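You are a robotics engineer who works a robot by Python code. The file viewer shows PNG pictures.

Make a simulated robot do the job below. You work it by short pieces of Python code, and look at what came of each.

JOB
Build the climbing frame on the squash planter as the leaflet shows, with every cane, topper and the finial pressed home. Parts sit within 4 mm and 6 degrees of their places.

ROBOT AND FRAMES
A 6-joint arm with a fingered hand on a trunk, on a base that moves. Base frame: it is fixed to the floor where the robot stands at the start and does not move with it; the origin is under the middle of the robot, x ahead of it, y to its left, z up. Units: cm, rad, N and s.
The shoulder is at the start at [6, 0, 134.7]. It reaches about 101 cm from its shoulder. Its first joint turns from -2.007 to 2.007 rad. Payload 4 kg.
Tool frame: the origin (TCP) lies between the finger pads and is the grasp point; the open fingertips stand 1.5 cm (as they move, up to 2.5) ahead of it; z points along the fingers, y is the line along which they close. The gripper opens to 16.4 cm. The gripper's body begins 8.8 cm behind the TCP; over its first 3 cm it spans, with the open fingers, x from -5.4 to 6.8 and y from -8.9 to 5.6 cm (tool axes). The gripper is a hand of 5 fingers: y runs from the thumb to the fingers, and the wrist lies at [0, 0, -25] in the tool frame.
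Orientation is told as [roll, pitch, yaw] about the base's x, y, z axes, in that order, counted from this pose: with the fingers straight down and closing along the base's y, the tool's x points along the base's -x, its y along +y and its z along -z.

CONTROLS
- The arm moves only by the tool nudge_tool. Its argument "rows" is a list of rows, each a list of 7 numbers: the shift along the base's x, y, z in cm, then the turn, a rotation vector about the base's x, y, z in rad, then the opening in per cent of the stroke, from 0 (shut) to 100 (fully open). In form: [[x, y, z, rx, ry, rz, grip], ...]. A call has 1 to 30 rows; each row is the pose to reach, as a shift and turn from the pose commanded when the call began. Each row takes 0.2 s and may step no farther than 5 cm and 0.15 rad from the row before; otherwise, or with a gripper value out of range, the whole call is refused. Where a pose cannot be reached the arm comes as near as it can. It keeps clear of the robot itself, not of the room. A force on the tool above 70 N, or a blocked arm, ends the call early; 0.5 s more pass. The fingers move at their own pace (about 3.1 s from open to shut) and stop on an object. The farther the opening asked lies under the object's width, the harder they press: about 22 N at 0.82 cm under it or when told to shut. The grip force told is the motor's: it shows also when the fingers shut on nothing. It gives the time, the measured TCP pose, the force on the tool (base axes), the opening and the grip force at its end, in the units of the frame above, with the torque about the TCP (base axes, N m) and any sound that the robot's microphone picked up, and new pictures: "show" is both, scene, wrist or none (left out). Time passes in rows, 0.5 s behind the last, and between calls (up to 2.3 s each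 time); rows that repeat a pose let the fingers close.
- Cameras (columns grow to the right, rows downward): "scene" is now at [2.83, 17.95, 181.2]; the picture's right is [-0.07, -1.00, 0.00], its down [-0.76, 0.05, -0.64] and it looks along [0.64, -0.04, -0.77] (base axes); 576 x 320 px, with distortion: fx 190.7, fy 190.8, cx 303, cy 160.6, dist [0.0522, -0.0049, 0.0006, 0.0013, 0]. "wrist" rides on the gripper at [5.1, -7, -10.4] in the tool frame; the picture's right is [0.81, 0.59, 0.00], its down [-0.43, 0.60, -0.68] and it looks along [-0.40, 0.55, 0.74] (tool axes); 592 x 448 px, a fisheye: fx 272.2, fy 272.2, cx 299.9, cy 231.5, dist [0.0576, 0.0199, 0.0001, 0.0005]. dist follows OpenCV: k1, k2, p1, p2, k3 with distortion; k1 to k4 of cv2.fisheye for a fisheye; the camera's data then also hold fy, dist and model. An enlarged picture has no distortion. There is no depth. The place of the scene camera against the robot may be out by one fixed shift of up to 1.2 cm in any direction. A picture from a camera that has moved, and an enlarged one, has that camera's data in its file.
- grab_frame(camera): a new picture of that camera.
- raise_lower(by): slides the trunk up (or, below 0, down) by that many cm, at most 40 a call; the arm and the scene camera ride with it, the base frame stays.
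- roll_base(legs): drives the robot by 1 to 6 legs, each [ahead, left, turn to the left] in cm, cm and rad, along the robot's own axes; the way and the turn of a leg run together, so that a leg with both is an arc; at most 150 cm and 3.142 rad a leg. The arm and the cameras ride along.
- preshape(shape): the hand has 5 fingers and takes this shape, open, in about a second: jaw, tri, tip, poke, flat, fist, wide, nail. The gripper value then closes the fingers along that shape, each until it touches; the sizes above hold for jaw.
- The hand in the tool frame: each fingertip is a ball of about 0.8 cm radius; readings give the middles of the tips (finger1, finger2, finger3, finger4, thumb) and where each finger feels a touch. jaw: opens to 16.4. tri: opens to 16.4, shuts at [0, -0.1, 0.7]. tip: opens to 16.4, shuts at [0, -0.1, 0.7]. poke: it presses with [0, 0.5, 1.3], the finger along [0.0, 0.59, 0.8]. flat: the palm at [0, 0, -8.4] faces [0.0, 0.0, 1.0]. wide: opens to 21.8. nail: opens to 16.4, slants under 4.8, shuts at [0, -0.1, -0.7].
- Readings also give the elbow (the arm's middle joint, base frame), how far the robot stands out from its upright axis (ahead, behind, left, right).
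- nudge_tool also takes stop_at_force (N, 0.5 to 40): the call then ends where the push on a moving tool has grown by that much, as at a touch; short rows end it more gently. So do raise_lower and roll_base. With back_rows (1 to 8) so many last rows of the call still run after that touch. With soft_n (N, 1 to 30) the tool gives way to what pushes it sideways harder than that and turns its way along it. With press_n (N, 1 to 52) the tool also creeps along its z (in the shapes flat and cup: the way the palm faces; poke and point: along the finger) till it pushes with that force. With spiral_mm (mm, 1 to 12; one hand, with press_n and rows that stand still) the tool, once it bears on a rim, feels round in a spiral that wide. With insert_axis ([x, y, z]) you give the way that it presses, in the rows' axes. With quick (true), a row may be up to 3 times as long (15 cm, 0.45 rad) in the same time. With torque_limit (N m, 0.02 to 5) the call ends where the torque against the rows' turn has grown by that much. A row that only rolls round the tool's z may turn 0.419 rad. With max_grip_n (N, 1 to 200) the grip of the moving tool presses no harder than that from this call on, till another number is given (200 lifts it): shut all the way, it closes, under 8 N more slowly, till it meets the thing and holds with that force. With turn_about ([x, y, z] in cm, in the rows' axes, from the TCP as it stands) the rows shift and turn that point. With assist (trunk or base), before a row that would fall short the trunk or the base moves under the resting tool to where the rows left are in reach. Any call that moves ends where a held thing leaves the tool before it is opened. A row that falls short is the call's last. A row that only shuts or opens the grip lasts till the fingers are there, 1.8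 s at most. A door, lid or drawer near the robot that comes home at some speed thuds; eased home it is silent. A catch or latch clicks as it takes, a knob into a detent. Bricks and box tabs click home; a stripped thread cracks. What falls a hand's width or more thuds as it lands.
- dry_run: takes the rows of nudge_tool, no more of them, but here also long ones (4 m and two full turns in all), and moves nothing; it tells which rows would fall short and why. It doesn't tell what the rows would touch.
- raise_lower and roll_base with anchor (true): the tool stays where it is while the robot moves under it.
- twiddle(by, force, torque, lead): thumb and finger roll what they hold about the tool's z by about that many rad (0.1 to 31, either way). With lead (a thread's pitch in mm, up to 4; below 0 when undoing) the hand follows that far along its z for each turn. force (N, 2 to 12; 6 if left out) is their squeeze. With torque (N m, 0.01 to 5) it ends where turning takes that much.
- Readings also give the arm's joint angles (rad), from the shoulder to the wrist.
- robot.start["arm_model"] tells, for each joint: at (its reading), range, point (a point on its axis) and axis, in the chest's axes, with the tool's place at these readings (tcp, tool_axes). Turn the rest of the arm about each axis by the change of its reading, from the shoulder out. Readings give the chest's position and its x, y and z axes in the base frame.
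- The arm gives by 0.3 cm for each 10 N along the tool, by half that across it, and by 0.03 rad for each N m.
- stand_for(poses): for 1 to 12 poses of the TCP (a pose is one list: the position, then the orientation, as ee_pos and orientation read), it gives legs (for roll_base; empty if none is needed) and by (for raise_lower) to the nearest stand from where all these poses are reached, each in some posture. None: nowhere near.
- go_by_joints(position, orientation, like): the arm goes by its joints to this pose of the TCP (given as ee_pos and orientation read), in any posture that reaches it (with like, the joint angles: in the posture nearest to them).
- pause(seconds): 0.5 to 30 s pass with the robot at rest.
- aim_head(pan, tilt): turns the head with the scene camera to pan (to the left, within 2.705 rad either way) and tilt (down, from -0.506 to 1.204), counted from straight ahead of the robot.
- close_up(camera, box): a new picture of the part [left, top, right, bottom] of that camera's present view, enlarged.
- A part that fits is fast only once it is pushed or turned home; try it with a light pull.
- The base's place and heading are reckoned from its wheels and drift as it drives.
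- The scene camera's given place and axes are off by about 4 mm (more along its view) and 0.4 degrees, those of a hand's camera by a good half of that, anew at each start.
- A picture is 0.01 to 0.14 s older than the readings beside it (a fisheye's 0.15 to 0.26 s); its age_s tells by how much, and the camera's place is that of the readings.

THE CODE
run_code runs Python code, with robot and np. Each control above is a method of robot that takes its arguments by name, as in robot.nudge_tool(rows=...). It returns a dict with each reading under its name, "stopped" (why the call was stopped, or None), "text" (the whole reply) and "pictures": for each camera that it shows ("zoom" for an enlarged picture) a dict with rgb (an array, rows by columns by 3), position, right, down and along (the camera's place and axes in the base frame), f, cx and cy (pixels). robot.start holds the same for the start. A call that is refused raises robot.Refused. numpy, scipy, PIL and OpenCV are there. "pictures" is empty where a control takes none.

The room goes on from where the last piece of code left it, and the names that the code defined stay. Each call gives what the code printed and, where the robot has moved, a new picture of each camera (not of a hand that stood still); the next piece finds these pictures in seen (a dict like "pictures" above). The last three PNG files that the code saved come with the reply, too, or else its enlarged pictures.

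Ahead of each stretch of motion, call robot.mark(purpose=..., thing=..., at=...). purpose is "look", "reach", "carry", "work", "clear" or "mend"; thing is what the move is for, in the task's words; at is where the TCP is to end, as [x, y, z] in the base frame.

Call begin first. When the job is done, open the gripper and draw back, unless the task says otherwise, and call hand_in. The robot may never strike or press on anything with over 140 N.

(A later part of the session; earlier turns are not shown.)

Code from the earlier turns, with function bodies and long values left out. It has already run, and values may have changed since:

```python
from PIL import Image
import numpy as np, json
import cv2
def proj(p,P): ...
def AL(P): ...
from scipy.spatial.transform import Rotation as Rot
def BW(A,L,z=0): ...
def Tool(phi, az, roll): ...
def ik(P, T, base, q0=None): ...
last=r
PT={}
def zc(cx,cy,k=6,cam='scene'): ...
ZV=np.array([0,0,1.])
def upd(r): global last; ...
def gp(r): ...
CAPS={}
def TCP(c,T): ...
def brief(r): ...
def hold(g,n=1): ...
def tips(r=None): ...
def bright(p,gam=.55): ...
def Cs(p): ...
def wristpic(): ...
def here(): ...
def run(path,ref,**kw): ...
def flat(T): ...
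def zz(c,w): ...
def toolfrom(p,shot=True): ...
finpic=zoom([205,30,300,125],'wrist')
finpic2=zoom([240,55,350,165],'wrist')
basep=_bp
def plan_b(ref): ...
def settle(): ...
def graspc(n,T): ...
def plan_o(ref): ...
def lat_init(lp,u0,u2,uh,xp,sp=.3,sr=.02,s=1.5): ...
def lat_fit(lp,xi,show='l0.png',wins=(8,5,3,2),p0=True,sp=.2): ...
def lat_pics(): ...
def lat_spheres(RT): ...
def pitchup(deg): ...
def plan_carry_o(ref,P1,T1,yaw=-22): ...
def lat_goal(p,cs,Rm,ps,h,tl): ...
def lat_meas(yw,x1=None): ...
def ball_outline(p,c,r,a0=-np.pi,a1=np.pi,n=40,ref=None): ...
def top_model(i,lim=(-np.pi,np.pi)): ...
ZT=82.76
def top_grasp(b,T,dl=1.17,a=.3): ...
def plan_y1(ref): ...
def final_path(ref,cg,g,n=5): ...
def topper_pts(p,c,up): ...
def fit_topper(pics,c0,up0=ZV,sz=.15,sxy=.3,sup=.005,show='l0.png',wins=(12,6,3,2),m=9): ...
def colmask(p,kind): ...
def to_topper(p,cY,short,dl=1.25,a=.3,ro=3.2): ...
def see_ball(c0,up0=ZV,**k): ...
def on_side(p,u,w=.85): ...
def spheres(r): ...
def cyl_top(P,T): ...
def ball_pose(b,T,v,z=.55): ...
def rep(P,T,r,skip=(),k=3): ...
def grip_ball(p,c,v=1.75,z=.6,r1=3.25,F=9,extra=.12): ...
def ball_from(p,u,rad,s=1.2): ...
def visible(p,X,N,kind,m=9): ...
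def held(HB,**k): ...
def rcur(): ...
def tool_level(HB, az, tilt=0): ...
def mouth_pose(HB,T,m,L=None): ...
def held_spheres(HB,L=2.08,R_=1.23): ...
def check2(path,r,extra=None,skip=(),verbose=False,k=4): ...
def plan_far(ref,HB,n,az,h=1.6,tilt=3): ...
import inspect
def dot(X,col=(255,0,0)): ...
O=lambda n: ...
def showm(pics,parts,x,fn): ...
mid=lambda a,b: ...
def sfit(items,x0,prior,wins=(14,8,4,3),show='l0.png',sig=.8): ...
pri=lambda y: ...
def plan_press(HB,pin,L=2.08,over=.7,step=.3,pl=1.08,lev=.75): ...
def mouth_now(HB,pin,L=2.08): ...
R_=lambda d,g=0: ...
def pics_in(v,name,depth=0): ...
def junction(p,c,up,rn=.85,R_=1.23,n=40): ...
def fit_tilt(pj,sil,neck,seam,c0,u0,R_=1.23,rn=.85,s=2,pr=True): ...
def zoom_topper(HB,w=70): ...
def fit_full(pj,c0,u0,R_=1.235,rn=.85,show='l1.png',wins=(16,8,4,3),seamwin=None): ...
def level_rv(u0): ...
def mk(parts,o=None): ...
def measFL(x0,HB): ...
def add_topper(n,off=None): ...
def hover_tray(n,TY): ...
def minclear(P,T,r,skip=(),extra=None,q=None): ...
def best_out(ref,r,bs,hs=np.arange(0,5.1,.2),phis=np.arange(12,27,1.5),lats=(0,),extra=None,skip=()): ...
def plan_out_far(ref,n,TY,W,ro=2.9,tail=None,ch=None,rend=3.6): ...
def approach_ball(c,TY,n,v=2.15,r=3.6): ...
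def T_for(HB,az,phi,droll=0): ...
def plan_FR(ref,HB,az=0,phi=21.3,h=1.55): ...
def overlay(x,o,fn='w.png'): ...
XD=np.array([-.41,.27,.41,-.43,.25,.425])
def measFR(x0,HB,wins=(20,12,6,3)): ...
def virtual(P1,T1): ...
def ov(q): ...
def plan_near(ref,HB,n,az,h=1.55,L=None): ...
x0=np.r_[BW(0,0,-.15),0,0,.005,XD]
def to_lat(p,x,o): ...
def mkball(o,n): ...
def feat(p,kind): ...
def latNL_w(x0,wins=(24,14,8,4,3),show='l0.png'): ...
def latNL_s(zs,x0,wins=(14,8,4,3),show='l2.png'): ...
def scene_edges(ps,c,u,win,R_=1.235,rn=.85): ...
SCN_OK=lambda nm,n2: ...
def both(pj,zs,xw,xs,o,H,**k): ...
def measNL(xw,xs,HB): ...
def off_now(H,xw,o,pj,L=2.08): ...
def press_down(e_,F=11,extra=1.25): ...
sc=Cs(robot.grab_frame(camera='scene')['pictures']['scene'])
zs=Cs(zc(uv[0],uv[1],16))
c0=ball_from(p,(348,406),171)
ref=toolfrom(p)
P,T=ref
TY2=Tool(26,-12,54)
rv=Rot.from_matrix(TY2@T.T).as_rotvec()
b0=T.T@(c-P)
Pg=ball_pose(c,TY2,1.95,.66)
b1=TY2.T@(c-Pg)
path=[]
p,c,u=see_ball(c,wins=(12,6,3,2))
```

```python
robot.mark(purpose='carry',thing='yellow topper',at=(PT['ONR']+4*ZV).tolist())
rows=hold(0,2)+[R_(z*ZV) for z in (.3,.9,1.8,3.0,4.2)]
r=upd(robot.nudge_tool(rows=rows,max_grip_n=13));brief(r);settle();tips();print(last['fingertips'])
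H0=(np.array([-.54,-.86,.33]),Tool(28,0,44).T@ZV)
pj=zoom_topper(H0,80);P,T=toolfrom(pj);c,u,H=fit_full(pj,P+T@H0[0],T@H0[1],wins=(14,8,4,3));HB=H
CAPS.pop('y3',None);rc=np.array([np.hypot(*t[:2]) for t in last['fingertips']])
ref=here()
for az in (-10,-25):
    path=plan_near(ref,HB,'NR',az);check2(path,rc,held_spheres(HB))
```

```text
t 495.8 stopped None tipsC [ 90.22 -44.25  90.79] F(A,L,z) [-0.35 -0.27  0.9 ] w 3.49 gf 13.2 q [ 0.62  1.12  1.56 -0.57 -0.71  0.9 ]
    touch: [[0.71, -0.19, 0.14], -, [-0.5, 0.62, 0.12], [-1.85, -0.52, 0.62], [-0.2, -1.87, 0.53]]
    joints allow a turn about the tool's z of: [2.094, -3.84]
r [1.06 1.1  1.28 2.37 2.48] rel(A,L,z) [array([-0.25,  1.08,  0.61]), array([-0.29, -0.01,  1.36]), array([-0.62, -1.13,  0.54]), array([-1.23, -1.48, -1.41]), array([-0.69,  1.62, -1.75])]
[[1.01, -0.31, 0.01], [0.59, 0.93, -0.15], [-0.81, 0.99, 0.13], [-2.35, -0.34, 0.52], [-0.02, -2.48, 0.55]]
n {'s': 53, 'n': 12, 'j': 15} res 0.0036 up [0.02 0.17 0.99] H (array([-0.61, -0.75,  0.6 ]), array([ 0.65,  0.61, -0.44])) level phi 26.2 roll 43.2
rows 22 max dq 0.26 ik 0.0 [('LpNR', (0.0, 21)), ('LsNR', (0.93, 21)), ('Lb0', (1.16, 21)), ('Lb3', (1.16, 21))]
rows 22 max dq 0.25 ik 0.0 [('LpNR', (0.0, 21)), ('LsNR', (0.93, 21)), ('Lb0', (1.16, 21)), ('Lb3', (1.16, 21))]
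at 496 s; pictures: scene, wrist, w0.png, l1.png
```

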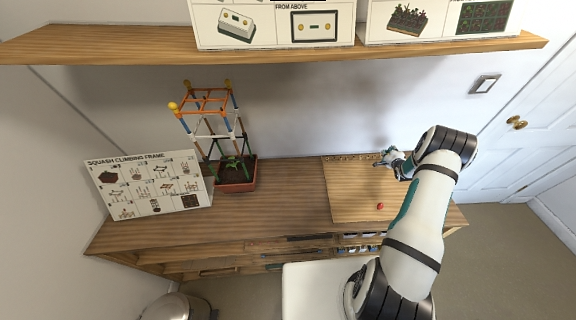

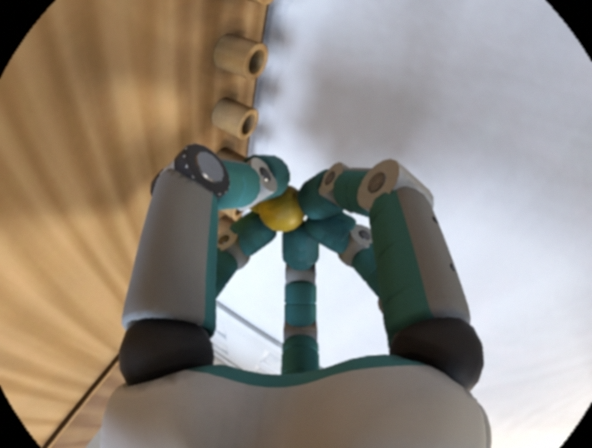

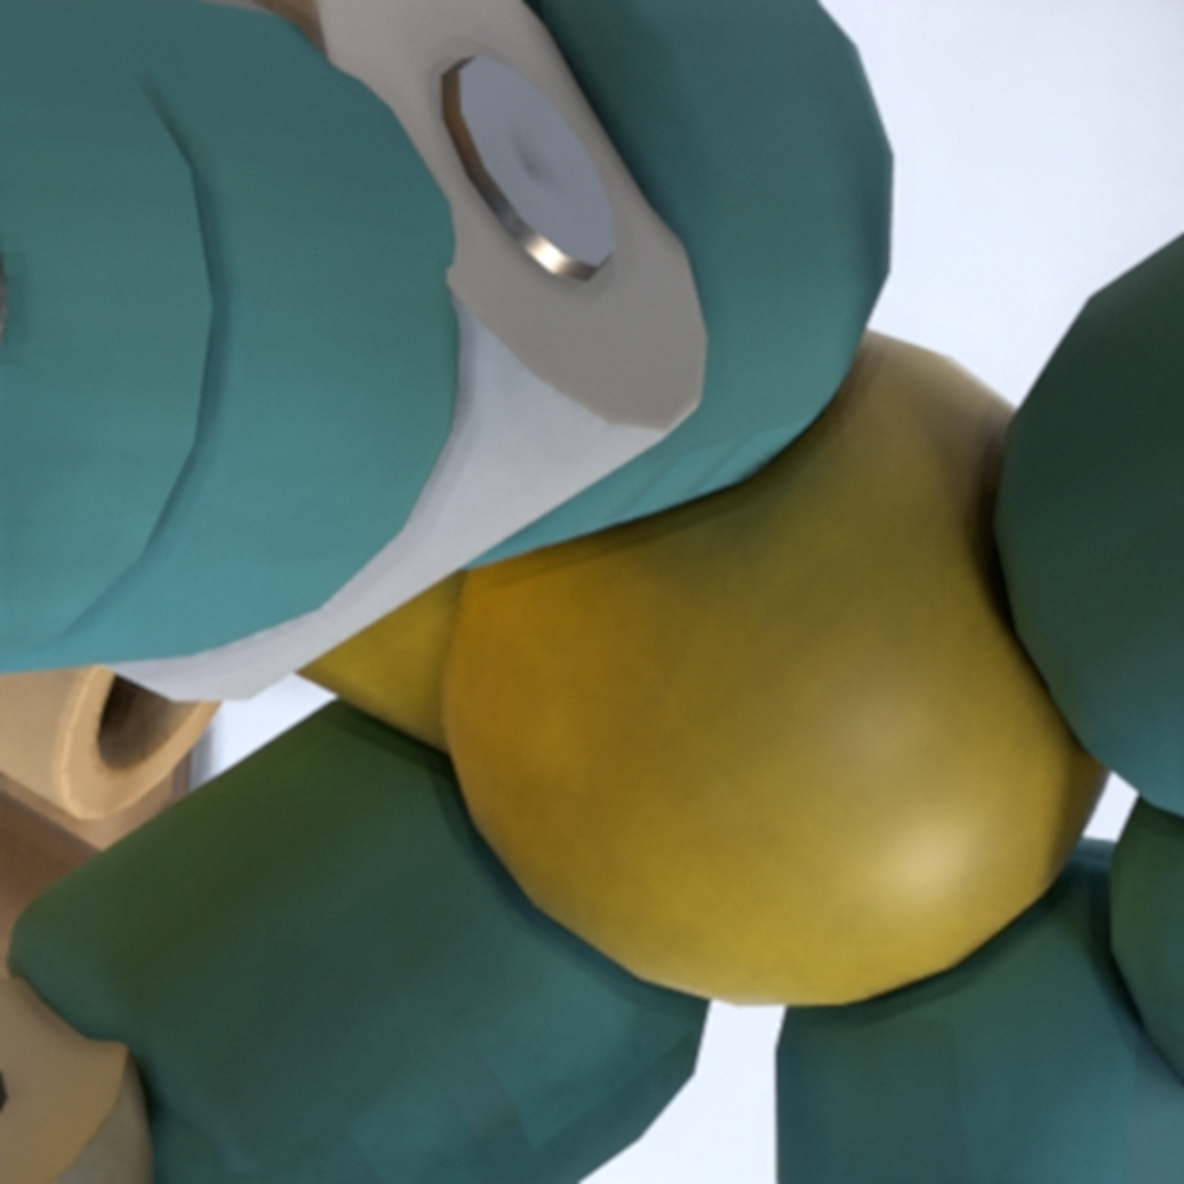

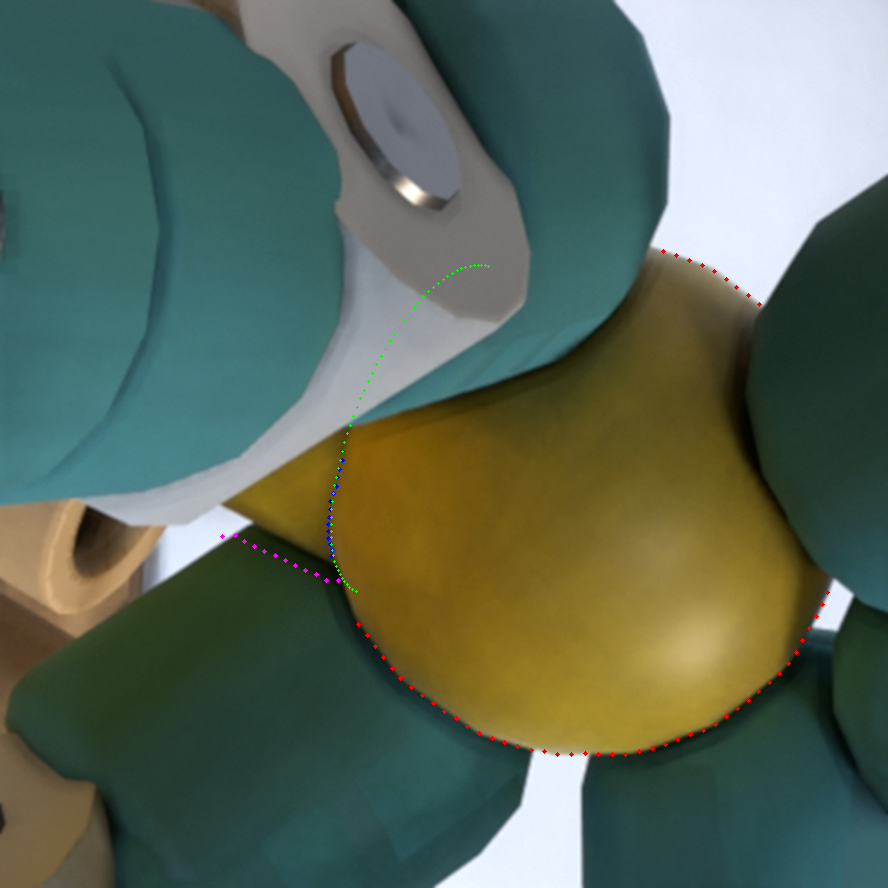

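```python
c,u,H=fit_full(pj,P+T@H[0],T@(Tool(31,0,46).T@ZV),wins=(9,6,4,3));HB=H
for az in (-10,-25):
    path=plan_near(ref,HB,'NR',az);check2(path,rc,held_spheres(HB),k=7);print(ik(*path[-1][:2],basep(),np.array([-.9,.3,1.6,1.8,-1,-.7])))
```

```text
n {'s': 55, 'n': 10, 'j': 15} res 0.0034 up [-0.01  0.09  1.  ] H (array([-0.61, -0.75,  0.61]), array([ 0.59,  0.67, -0.46])) level phi 27.2 roll 48.7
rows 22 max dq 0.27 ik 0.0 [('LpNR', (0.0, 21)), ('LsNR', (0.93, 21)), ('Lb0', (1.16, 21)), ('Lb3', (1.16, 21)), ('bNR', (1.58, 21)), ('shelf', (2.36, 20)), ('cyl', (3.64, 20))]
(array([-0.94,  0.3 ,  1.57,  1.95, -1.03, -0.76]), np.float64(3.3050639397155387e-14))
rows 22 max dq 0.26 ik 0.0 [('LpNR', (0.0, 21)), ('LsNR', (0.93, 21)), ('Lb0', (1.16, 21)), ('Lb3', (1.16, 21)), ('bNR', (1.58, 21)), ('shelf', (2.31, 20)), ('cyl', (2.86, 20))]
(array([-0.97,  0.46,  1.34,  2.01, -1.32, -0.71]), np.float64(4.0968395726234885e-14))
at 496 s; pictures: l1.png
```

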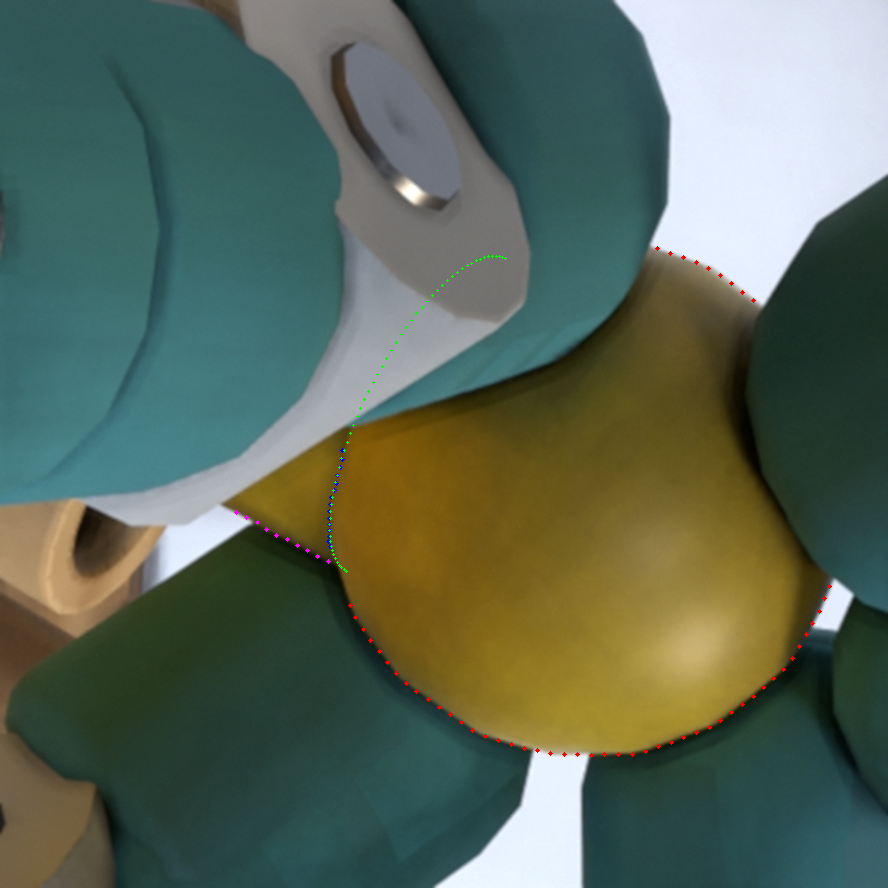

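```python
path=plan_near(ref,HB,'NR',-22);check2(path,rc,held_spheres(HB))
robot.mark(purpose='carry',thing='yellow topper',at=path[-1][0].tolist())
run(path,ref,max_grip_n=11);settle();mouth_now(HB,O('NR'))
pj=zoom_topper(HB,78);P,T=toolfrom(pj);c,u,H=fit_full(pj,P+T@HB[0],T@HB[1],wins=(9,6,4,3))
x0=np.r_[BW(-.1,0,-.15),0,0,.005,XD];overlay(x0,O('NR'))
sc=Cs(robot.grab_frame(camera='scene')['pictures']['scene']);uvs=proj(sc,O('NR')+1.5*ZV);print(uvs)
zs=Cs(zc(uvs[0],uvs[1],14));Image.fromarray(bright(zs,.75)['rgb']).resize((1152,640),Image.BICUBIC).save('s.png')
```

```text
rows 22 max dq 0.26 ik 0.0 [('LpNR', (0.0, 21)), ('LsNR', (0.93, 21)), ('Lb0', (1.16, 21)), ('Lb3', (1.16, 21))]
t 501.8 stopped None tipsC [ 77.34  32.37 137.01] F(A,L,z) [-0.06  0.8   0.1 ] w 3.35 gf 10.9 q [-0.96  0.42  1.41  1.99 -1.26 -0.71]
    touch: [[0.79, -0.23, 0.2], -, [-0.44, 0.61, 0.06], [-1.71, -0.67, 0.59], [-0.24, -1.75, 0.62]]
    joints allow a turn about the tool's z of: [3.665, -2.269]
mouth - pin [0.1  0.23 1.26] up [-0.  0.  1.]
Traceback (most recent call last):
  File "code266", line 4, in <module>
    pj=zoom_topper(HB,78);P,T=toolfrom(pj);c,u,H=fit_full(pj,P+T@HB[0],T@HB[1],wins=(9,6,4,3))
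                                                 ~~~~~~~~^^^^^^^^^^^^^^^^^^^^^^^^^^^^^^^^^^^^^
  File "code4", line 21, in proj
    return o if len(o)>1 else o[0]
                              ~^^^
IndexError: index 0 is out of bounds for axis 0 with size 0
at 502 s; pictures: scene, wrist, w0.png
```

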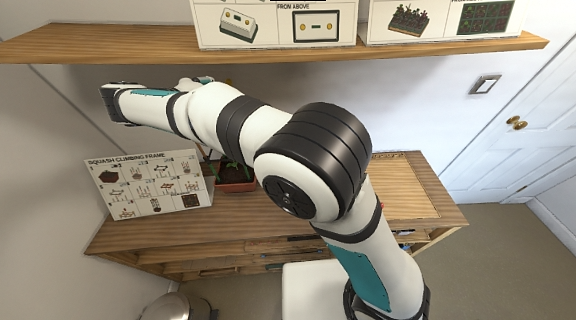

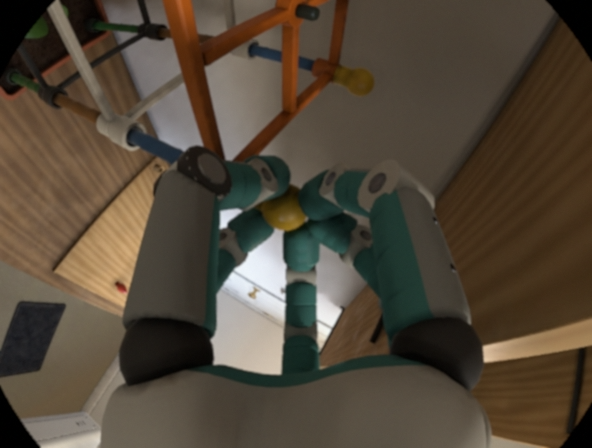

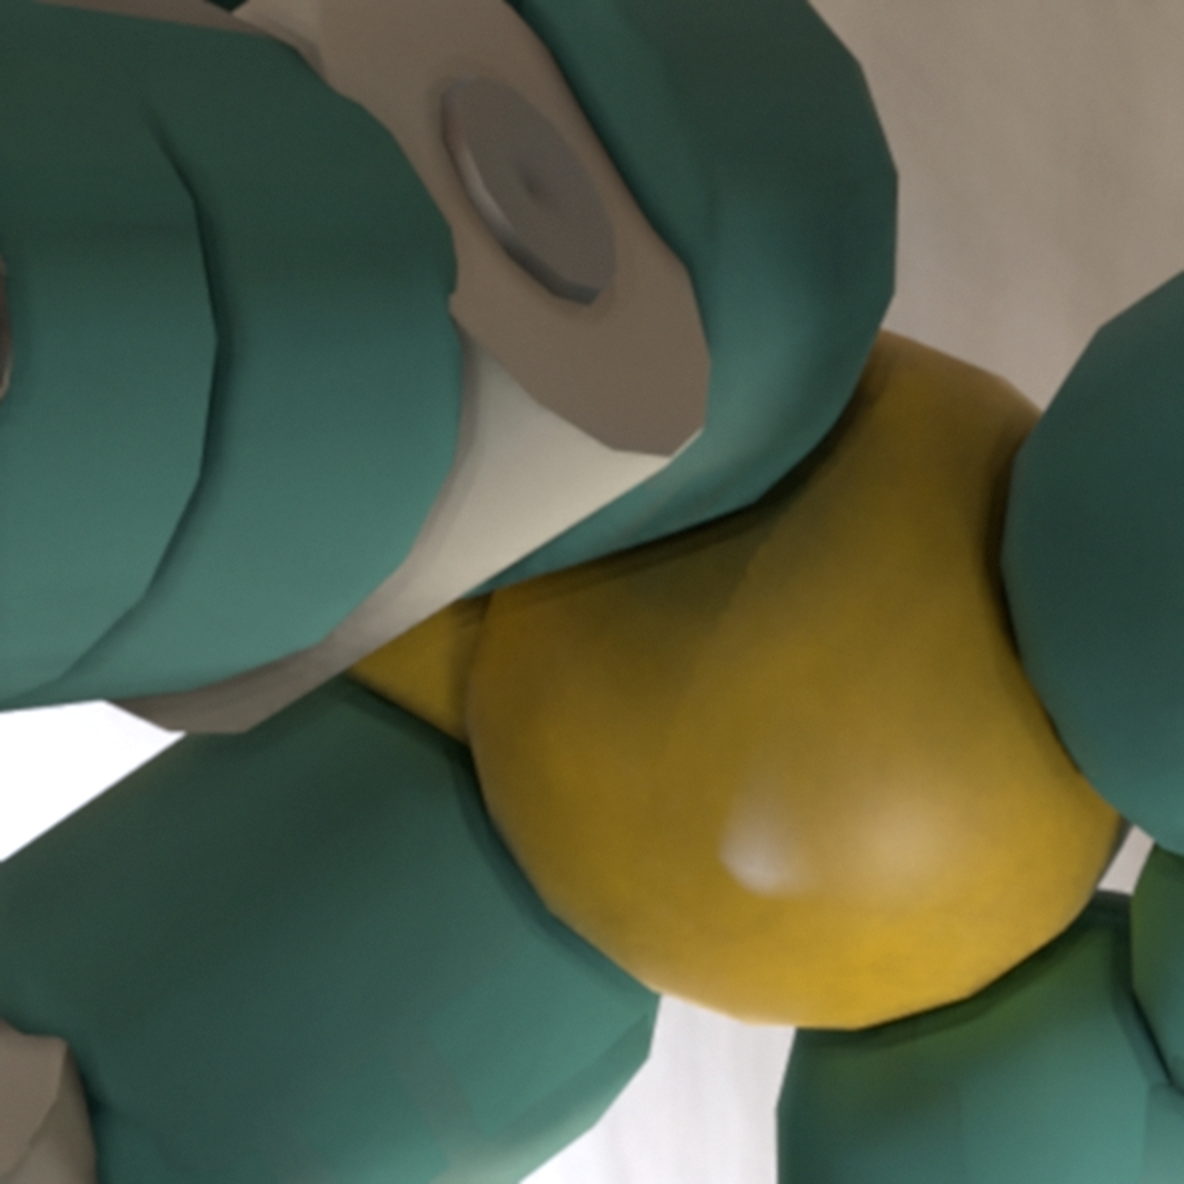

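```python
sil=[(890,333),(945,355),(1000,378),(1030,403),(478,790),(515,862),(555,915),(655,990),(750,1022),(860,1027),(970,995),(1050,940),(1100,882),(1125,835)]
neck=[(358,673),(410,706),(462,738)];seam=[(490,602),(478,645),(470,690),(468,725)]
cc,uu=fit_tilt(pj,sil,neck,seam,P+T@HB[0],T@HB[1],1.235,.85);print(T.T@(cc-P),AL(uu))
c,u,H=fit_full(pj,cc,uu,wins=(6,4,3,3))
x0=np.r_[BW(-.1,0,-.15),0,0,.005,XD];overlay(x0,O('NR'))
```

```text
res [  6  -8   8  -3  12   2   2  -2  -4   2   6   4   0 -10   1   0  -4   8  -4 -12  -6]
[-0.53 -0.63  0.75] [-0.06 -0.06  1.  ]
n {'s': 53, 'n': 8, 'j': 13} res 0.0035 up [-0.06 -0.03  1.  ] H (array([-0.53, -0.64,  0.74]), array([ 0.53,  0.69, -0.49])) level phi 29.3 roll 52.2
at 502 s; pictures: l1.png, w.png
```

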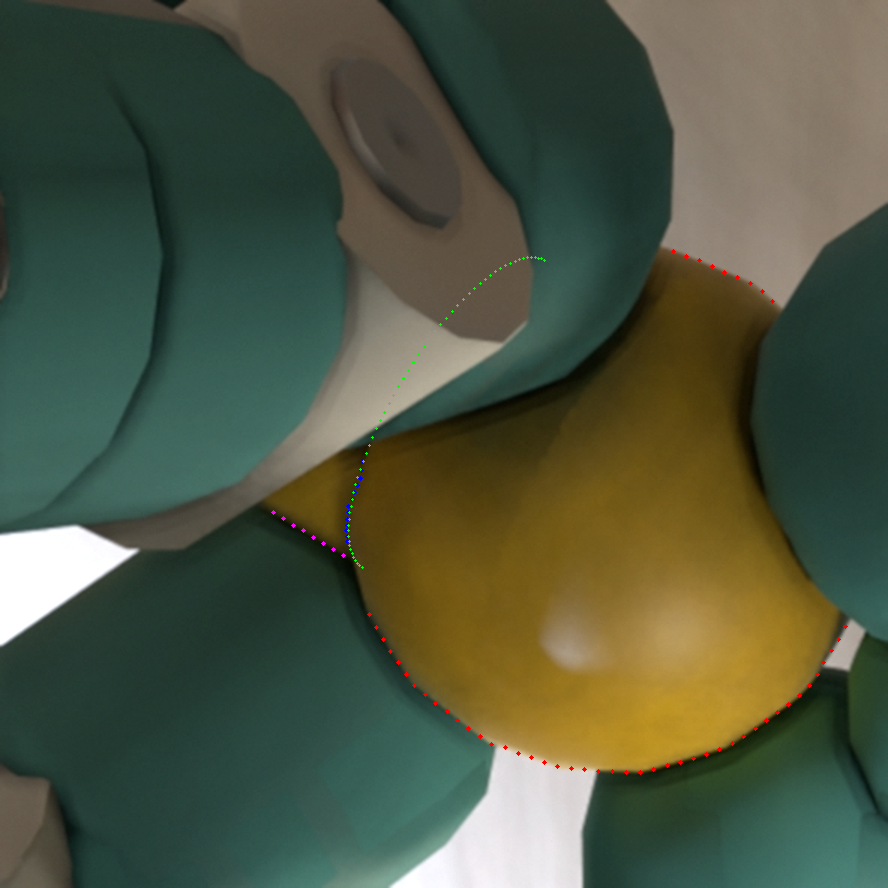

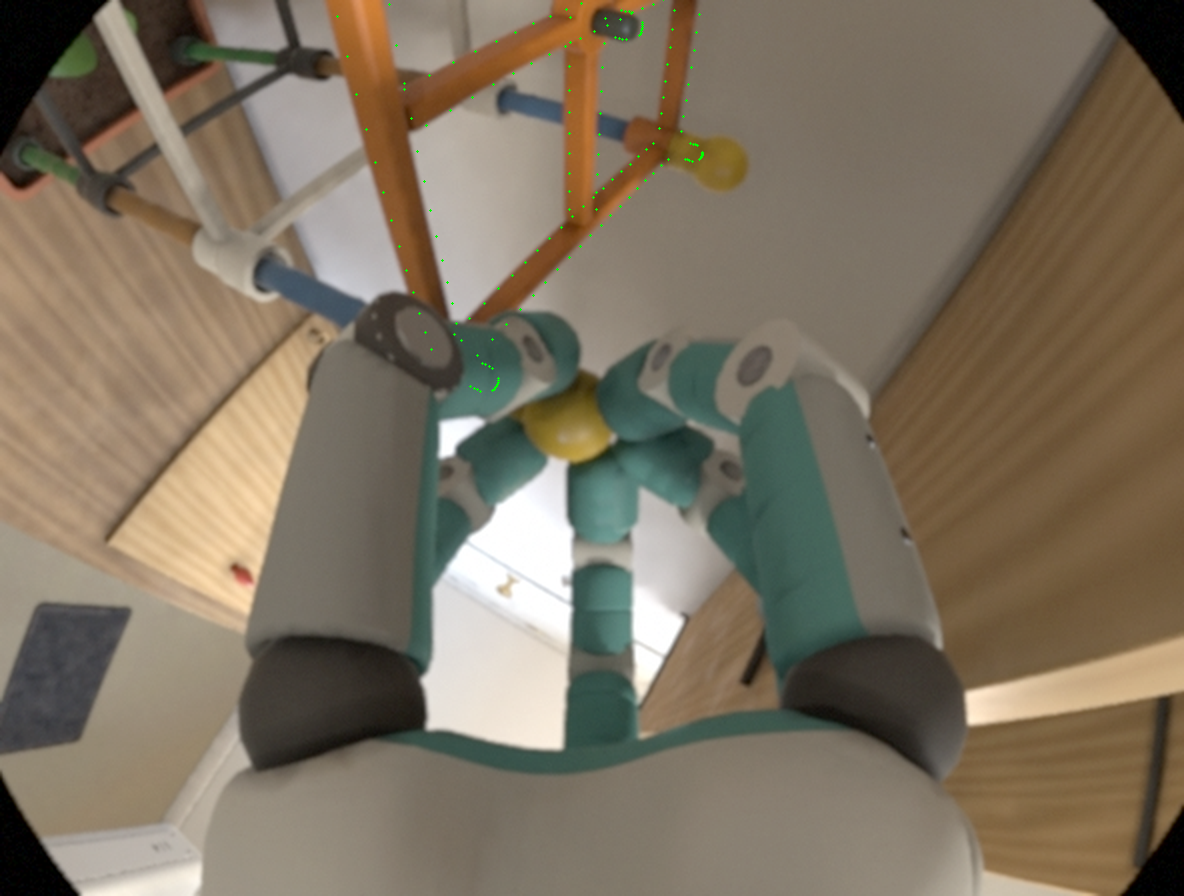

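```python
def latNR_w(x0,wins=(24,14,8,4,3),show='l0.png'):
    o=O('NR');zA=zz((215,80),150);zB=zz((300,80),140)
    its=[(zA,mk([('bar',O('NR'),O('NL'),.2,.44,10),('bl',O('NR'),O('NL'),.46,.56,4),('bar',O('NR'),O('NL'),.57,.62,3),('x',mid('NR','NL'),O('C'),.12,.55,8)],o),'o'),
         (zB,mk([('bar',O('NR'),O('FR'),.22,.42,8),('bd',O('NR'),O('FR'),.45,.62,4),('bar',O('NR'),O('FR'),.63,.82,5),('x',mid('NR','FR'),O('C'),.15,.75,10),('bar',O('FR'),O('FL'),.15,.4,6)],o),'o')]
    xx,e,sd=sfit(its,x0,lambda y:np.r_[(y[:3]-x0[:3])/.5,y[3:6]/.012,(y[6:]-XD)/.01],wins=wins,show=show);print('wrist',AL(xx[:3]),AL(xx[3:6])*100,round(e,2),sd[:3]);return xx
xw=latNR_w(x0);HB=H;print(AL(off_now(HB,xw,O('NR'),pj)),last['fingertips'])
```

```text
wrist [-0.23 -0.01 -0.19] [-0.06  0.21  0.19] 0.23 [0.02 0.   0.02]
[0.42 0.16 1.44] [[1.01, -0.31, 0.01], [0.64, 0.97, -0.02], [-0.79, 1.09, -0.07], [-2.34, -0.56, 0.48], [0.01, -2.26, 0.53]]
at 502 s; pictures: l0.png
```

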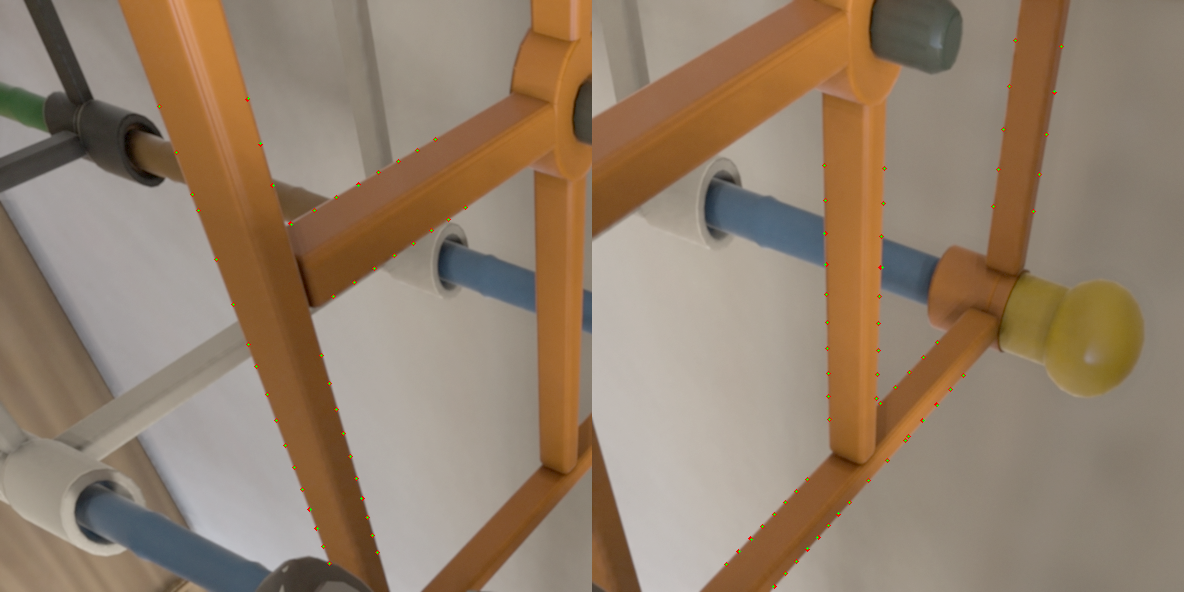

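```python
pin=O('NR')+xw[:3]
ref=toolfrom(pj);P,T=ref;rv=level_rv(T@HB[1]);path=[];m0=P+T@(HB[0]-2.08*HB[1])
for f_ in (.55,1):
    T1=Rot.from_rotvec(rv*f_).as_matrix()@T;path.append((mouth_pose(HB,T1,m0+(pin+1.28*ZV-m0)*f_*np.array([.9,.9,1])),T1,0))
check2(path,rc,None)
robot.mark(purpose='work',thing='yellow topper',at=(path[-1][0]-1.3*ZV).tolist())
run(path,ref,max_grip_n=9);settle()
def measNR(xw,HB):
    pj=zoom_topper(HB,78);P,T=toolfrom(pj);c,u,H=fit_full(pj,P+T@HB[0],T@HB[1],wins=(7,5,4,3));xw=latNR_w(xw);e_=off_now(H,xw,O('NR'),pj);print('mouth',AL(e_));return xw,pj,H,e_
xw,pj,H,e_=measNR(xw,HB)
```

```text
rows 2 max dq 0.05 ik 0.0 [('LpNR', (0.86, 0)), ('Lb0', (1.42, 1)), ('LsNR', (1.53, 0)), ('Lb3', (1.8, 0))]
t 503.2 stopped None tipsC [ 77.    32.21 136.76] F(A,L,z) [ 0.31 -0.04 -0.8 ] w 3.39 gf 9.3 q [-0.96  0.43  1.37  2.05 -1.28 -0.8 ]
    touch: [[0.72, -0.17, 0.21], -, [-0.54, 0.63, 0.17], [-1.71, -0.64, 0.63], [-0.18, -1.81, 0.48]]
    joints allow a turn about the tool's z of: [3.665, -2.094]
n {'s': 54, 'n': 9, 'j': 14} res 0.003 up [ 0.01 -0.    1.  ] H (array([-0.53, -0.65,  0.75]), array([ 0.54,  0.69, -0.48])) level phi 28.6 roll 51.9
wrist [-0.17 -0.12 -0.16] [-0.07 -0.06  0.26] 0.26 [0.02 0.   0.02]
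mouth [-0.06  0.02  1.3 ]
at 504 s; pictures: scene, wrist, w0.png, l1.png, l0.png
```

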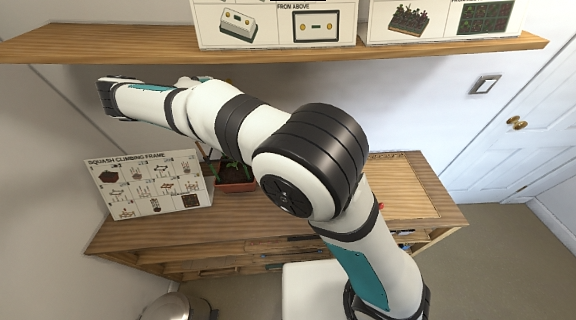

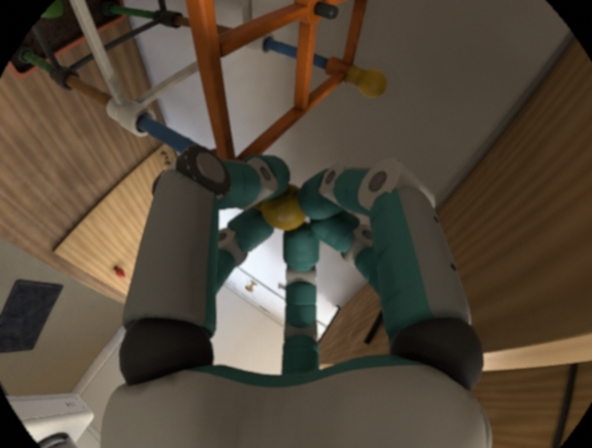

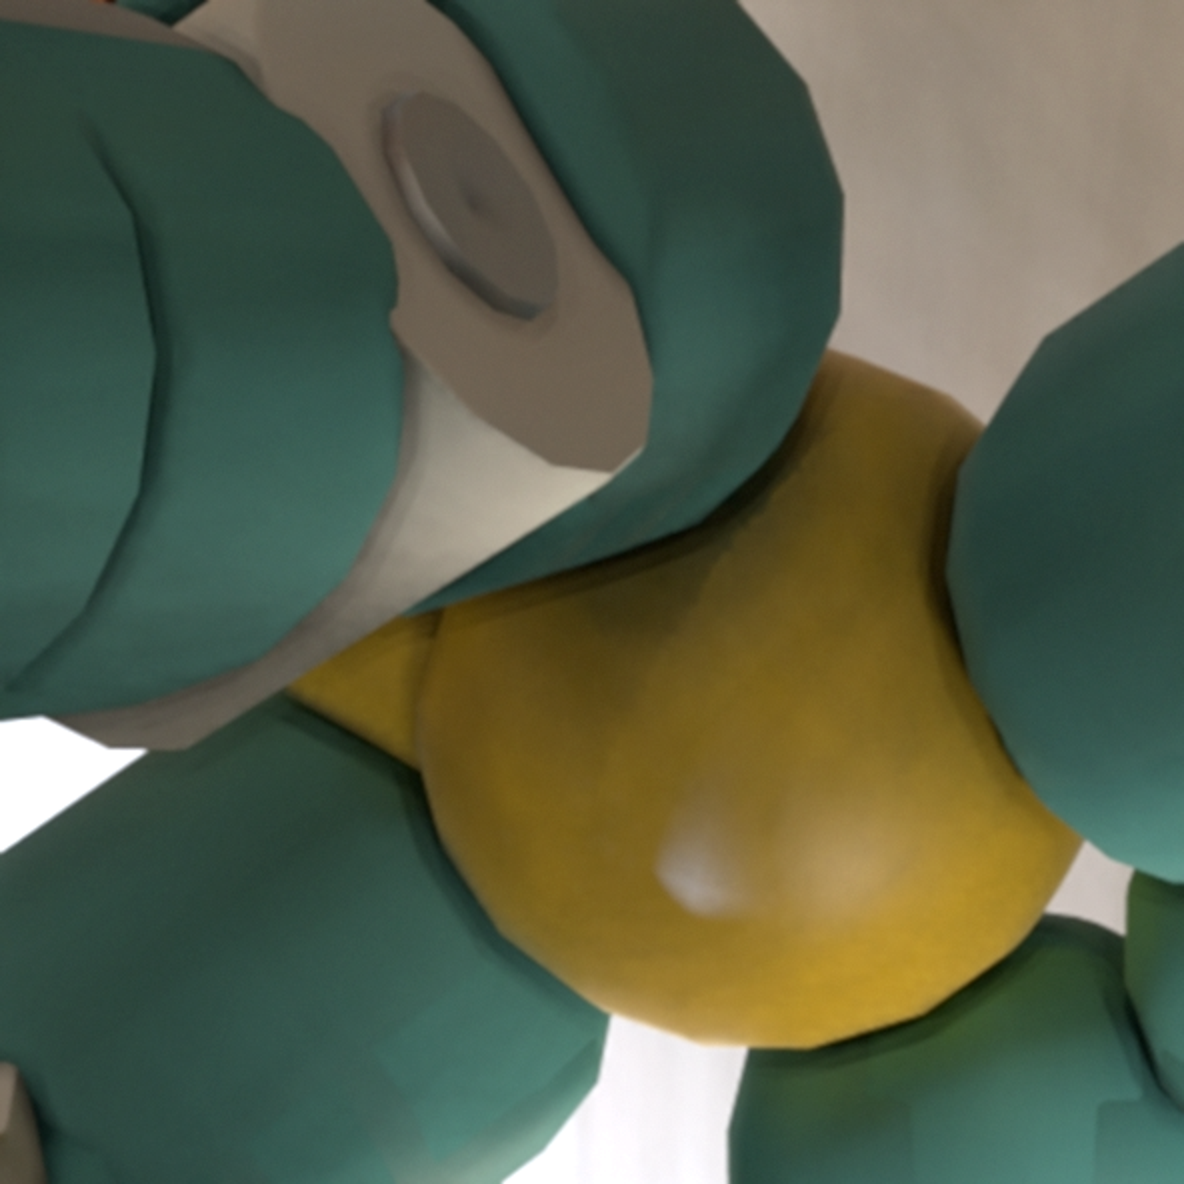

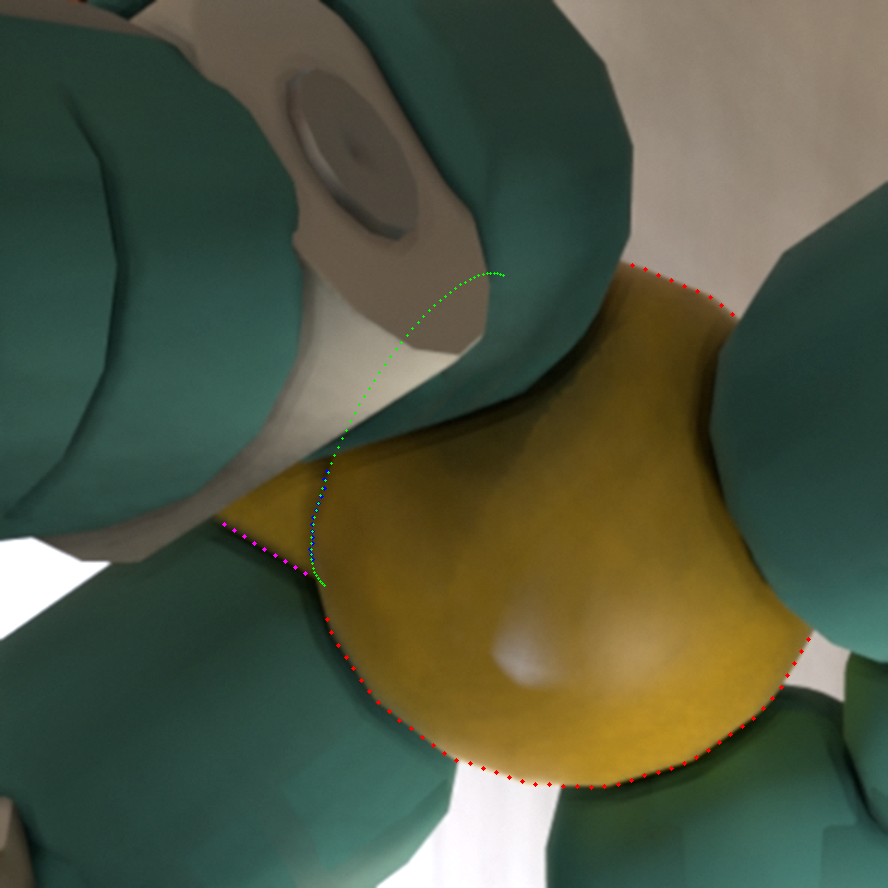

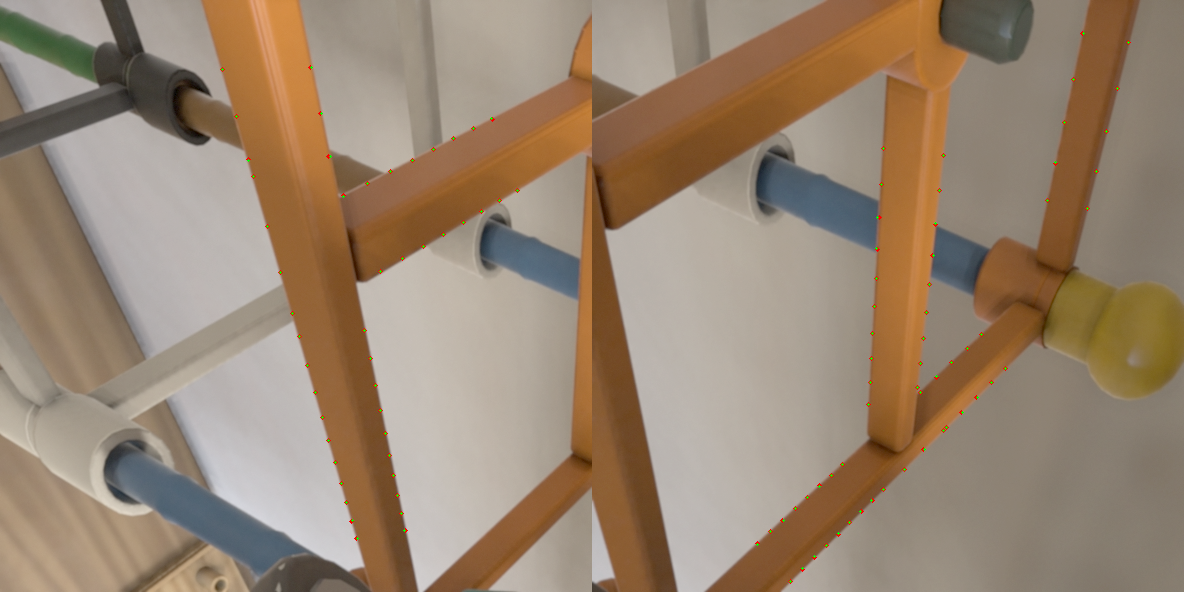

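```python
HB=H;ok=press_down(e_*np.array([.7,.7,1]))
```

```text
t 507.1 stopped stopped in row 13: the force on the tool changed by as much as was asked; the commanded pose now lies on the row's line, as far along as the tool got tipsC [ 77.01  32.34 135.24] F(A,L,z) [-0.85 -0.15  4.3 ] w 3.44 gf 9.1 q [-0.96  0.44  1.4   2.03 -1.27 -0.76]
    touch: [[0.76, -0.19, 0.17], -, [-0.57, 0.7, 0.17], [-1.48, -0.61, 0.59], [-0.12, -1.59, 0.66]]
    joints allow a turn about the tool's z of: [3.665, -2.094]
    heard: snap
    stopped in row 13: the force on the tool changed by as much as was asked; the commanded pose now lies on the row's line, as far along as the tool got
r [1.24 1.4  1.4  2.18 2.11] rel(A,L,z) [array([0.14, 1.12, 0.86]), array([ 0.14, -0.13,  1.5 ]), array([-0.88, -1.05,  0.76]), array([-1.46, -0.75, -1.44]), array([-0.34,  1.58, -1.37])]
went down 1.52 of 1.3
at 507 s; pictures: scene, wrist
```

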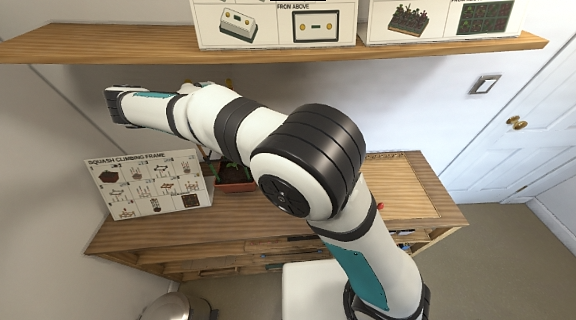

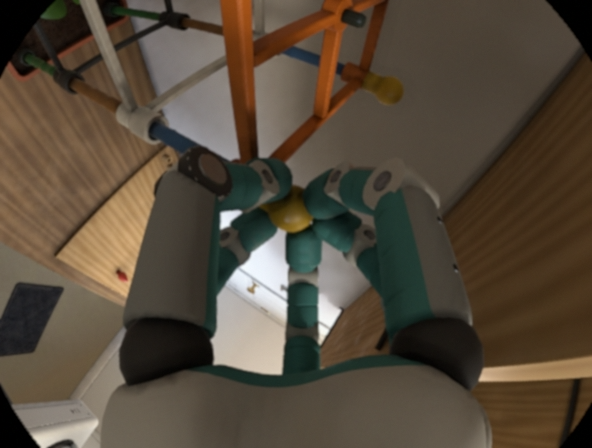

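```python
P,T=toolfrom(wristpic());add_topper('NR',BW(-.2,-.05,-.16))
Image.fromarray(np.hstack([finpic['rgb'],finpic2['rgb']])).resize((1776,888),Image.BICUBIC).save('w.png')
for pp in (finpic,finpic2): print(AL(pp['position']),proj(pp,PT['fin']),'raw' in pp)
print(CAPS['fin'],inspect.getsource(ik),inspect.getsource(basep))
print(robot.start['arm_model'])
```

```text
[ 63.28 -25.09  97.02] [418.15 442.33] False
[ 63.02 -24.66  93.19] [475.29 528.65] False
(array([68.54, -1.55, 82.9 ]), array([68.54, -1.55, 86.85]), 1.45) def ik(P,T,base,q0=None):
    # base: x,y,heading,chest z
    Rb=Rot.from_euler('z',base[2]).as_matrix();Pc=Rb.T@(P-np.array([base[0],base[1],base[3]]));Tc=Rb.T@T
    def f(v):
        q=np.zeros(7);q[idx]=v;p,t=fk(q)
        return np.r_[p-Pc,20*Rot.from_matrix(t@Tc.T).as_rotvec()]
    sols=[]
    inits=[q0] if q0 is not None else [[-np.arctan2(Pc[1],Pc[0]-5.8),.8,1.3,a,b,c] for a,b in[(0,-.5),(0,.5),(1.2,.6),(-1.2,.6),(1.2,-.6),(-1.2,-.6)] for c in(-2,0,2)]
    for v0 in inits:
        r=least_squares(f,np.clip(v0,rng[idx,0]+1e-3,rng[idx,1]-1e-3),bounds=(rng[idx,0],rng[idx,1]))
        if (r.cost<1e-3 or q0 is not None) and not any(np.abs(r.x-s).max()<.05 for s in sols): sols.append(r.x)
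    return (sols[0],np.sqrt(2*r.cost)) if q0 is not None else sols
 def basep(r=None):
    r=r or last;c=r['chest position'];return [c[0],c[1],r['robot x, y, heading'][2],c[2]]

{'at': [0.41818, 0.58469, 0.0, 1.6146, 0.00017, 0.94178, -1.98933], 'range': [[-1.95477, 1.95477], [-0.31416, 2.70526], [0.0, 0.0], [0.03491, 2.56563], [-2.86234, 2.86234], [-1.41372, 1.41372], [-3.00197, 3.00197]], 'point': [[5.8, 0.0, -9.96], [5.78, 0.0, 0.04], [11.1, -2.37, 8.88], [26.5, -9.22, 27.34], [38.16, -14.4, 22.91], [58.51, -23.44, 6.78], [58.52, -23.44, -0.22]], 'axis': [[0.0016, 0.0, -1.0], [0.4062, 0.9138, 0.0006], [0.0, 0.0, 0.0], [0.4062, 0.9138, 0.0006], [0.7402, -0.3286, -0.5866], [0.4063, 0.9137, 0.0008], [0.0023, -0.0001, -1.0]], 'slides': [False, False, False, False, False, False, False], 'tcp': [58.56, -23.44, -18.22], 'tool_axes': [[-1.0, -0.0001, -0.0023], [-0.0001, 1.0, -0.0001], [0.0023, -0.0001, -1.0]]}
at 507 s; pictures: w.png
```

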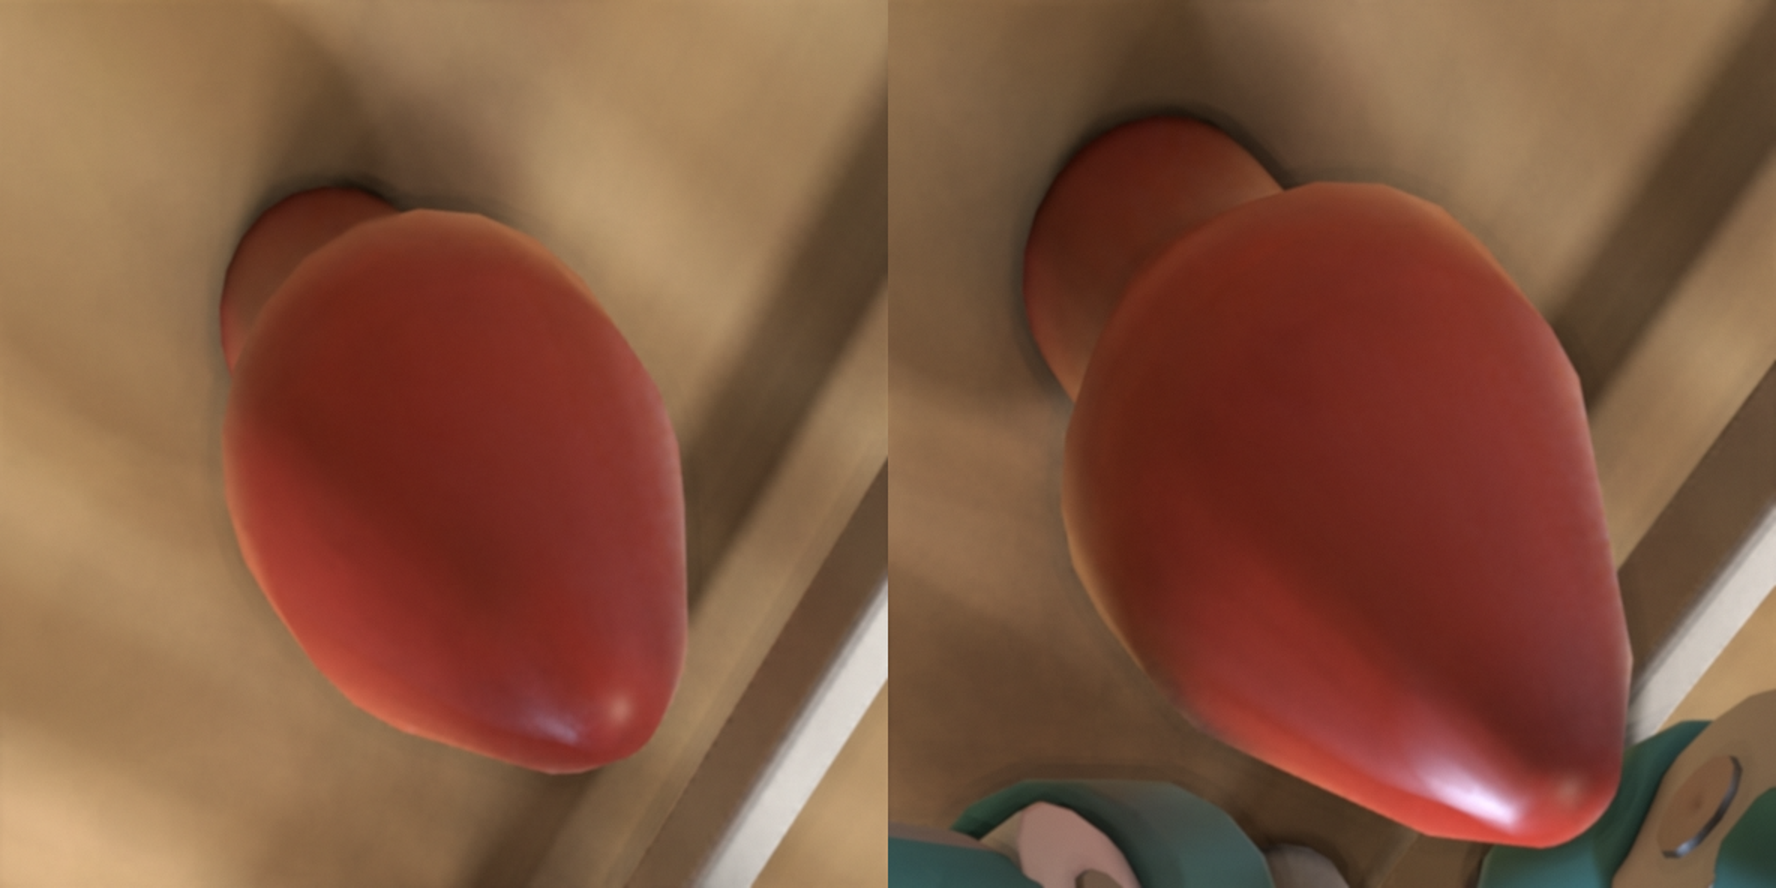

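```python
ax0=PT['fin'].copy();ax0[2]=ZT
for dz in (0,-10,-20):
    b=basep();b[3]+=dz
    for az in (-70,-55,-40,-25,-10,10,30):
        T1=Tool(21,az,54);P1=TCP(ax0+4.2*ZV+.5*flat(T1),T1);q,e=ik(P1,T1,b,np.array([.6,1.,2.2,-.4,-1.2,.7]));print(dz,az,q,round(e,2),end=' | ')
    print()
def red_contour(p,thr=.55):
    I=cv2.GaussianBlur(p['rgb'].astype(np.float32),(0,0),1.)+3;f=np.log(I[...,0])-np.log(I[...,1]);return f
for i,pp in enumerate((finpic,finpic2)):
    f=red_contour(pp);Image.fromarray(np.clip(f*250,0,255).astype(np.uint8)).save(f'l{i}.png')
```

```text
0 -70 [ 0.06  1.12  2.19  1.11 -1.28  0.79] 0.0 | 0 -55 [ 0.19  1.13  2.3   0.72 -1.41  0.83] 0.15 | 0 -40 [ 0.39  1.07  2.38  0.3  -1.41  0.72] 1.98 | 0 -25 [ 0.7   1.07  2.39 -0.26 -1.41  0.55] 2.05 | 0 -10 [ 0.92  1.13  2.31 -0.7  -1.41  0.43] 0.29 | 0 10 [ 1.07  1.11  2.16 -1.2  -1.25  0.5 ] 0.0 | 0 30 [ 1.1   1.13  1.95 -1.65 -1.21  0.7 ] 0.0 | 
-10 -70 [ 0.06  0.79  2.38  1.15 -1.22  0.66] 0.0 | -10 -55 [ 0.19  0.79  2.5   0.74 -1.32  0.74] 0.0 | -10 -40 [ 0.4   0.8   2.57  0.28 -1.41  0.69] 0.41 | -10 -25 [ 0.7   0.8   2.57 -0.25 -1.41  0.57] 0.53 | -10 -10 [ 0.91  0.79  2.51 -0.71 -1.32  0.52] 0.0 | -10 10 [ 1.07  0.8   2.34 -1.25 -1.2   0.63] 0.0 | -10 30 [ 1.1   0.84  2.12 -1.69 -1.22  0.82] 0.0 | 
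-20 -70 [ 0.06  0.44  2.5   1.24 -1.13  0.42] 0.0 | -20 -55 [ 0.15  0.43  2.57  0.93 -1.12  0.48] 1.89 | -20 -40 [ 0.28  0.47  2.57  0.58 -1.12  0.52] 4.93 | -20 -25 [ 0.82  0.48  2.57 -0.54 -1.12  0.73] 5.12 | -20 -10 [ 0.96  0.44  2.57 -0.91 -1.12  0.77] 2.13 | -20 10 [ 1.07  0.46  2.46 -1.34 -1.14  0.87] 0.0 | -20 30 [ 1.1   0.56  2.22 -1.76 -1.25  1.02] 0.0 |
at 507 s; pictures: l0.png, l1.png
```

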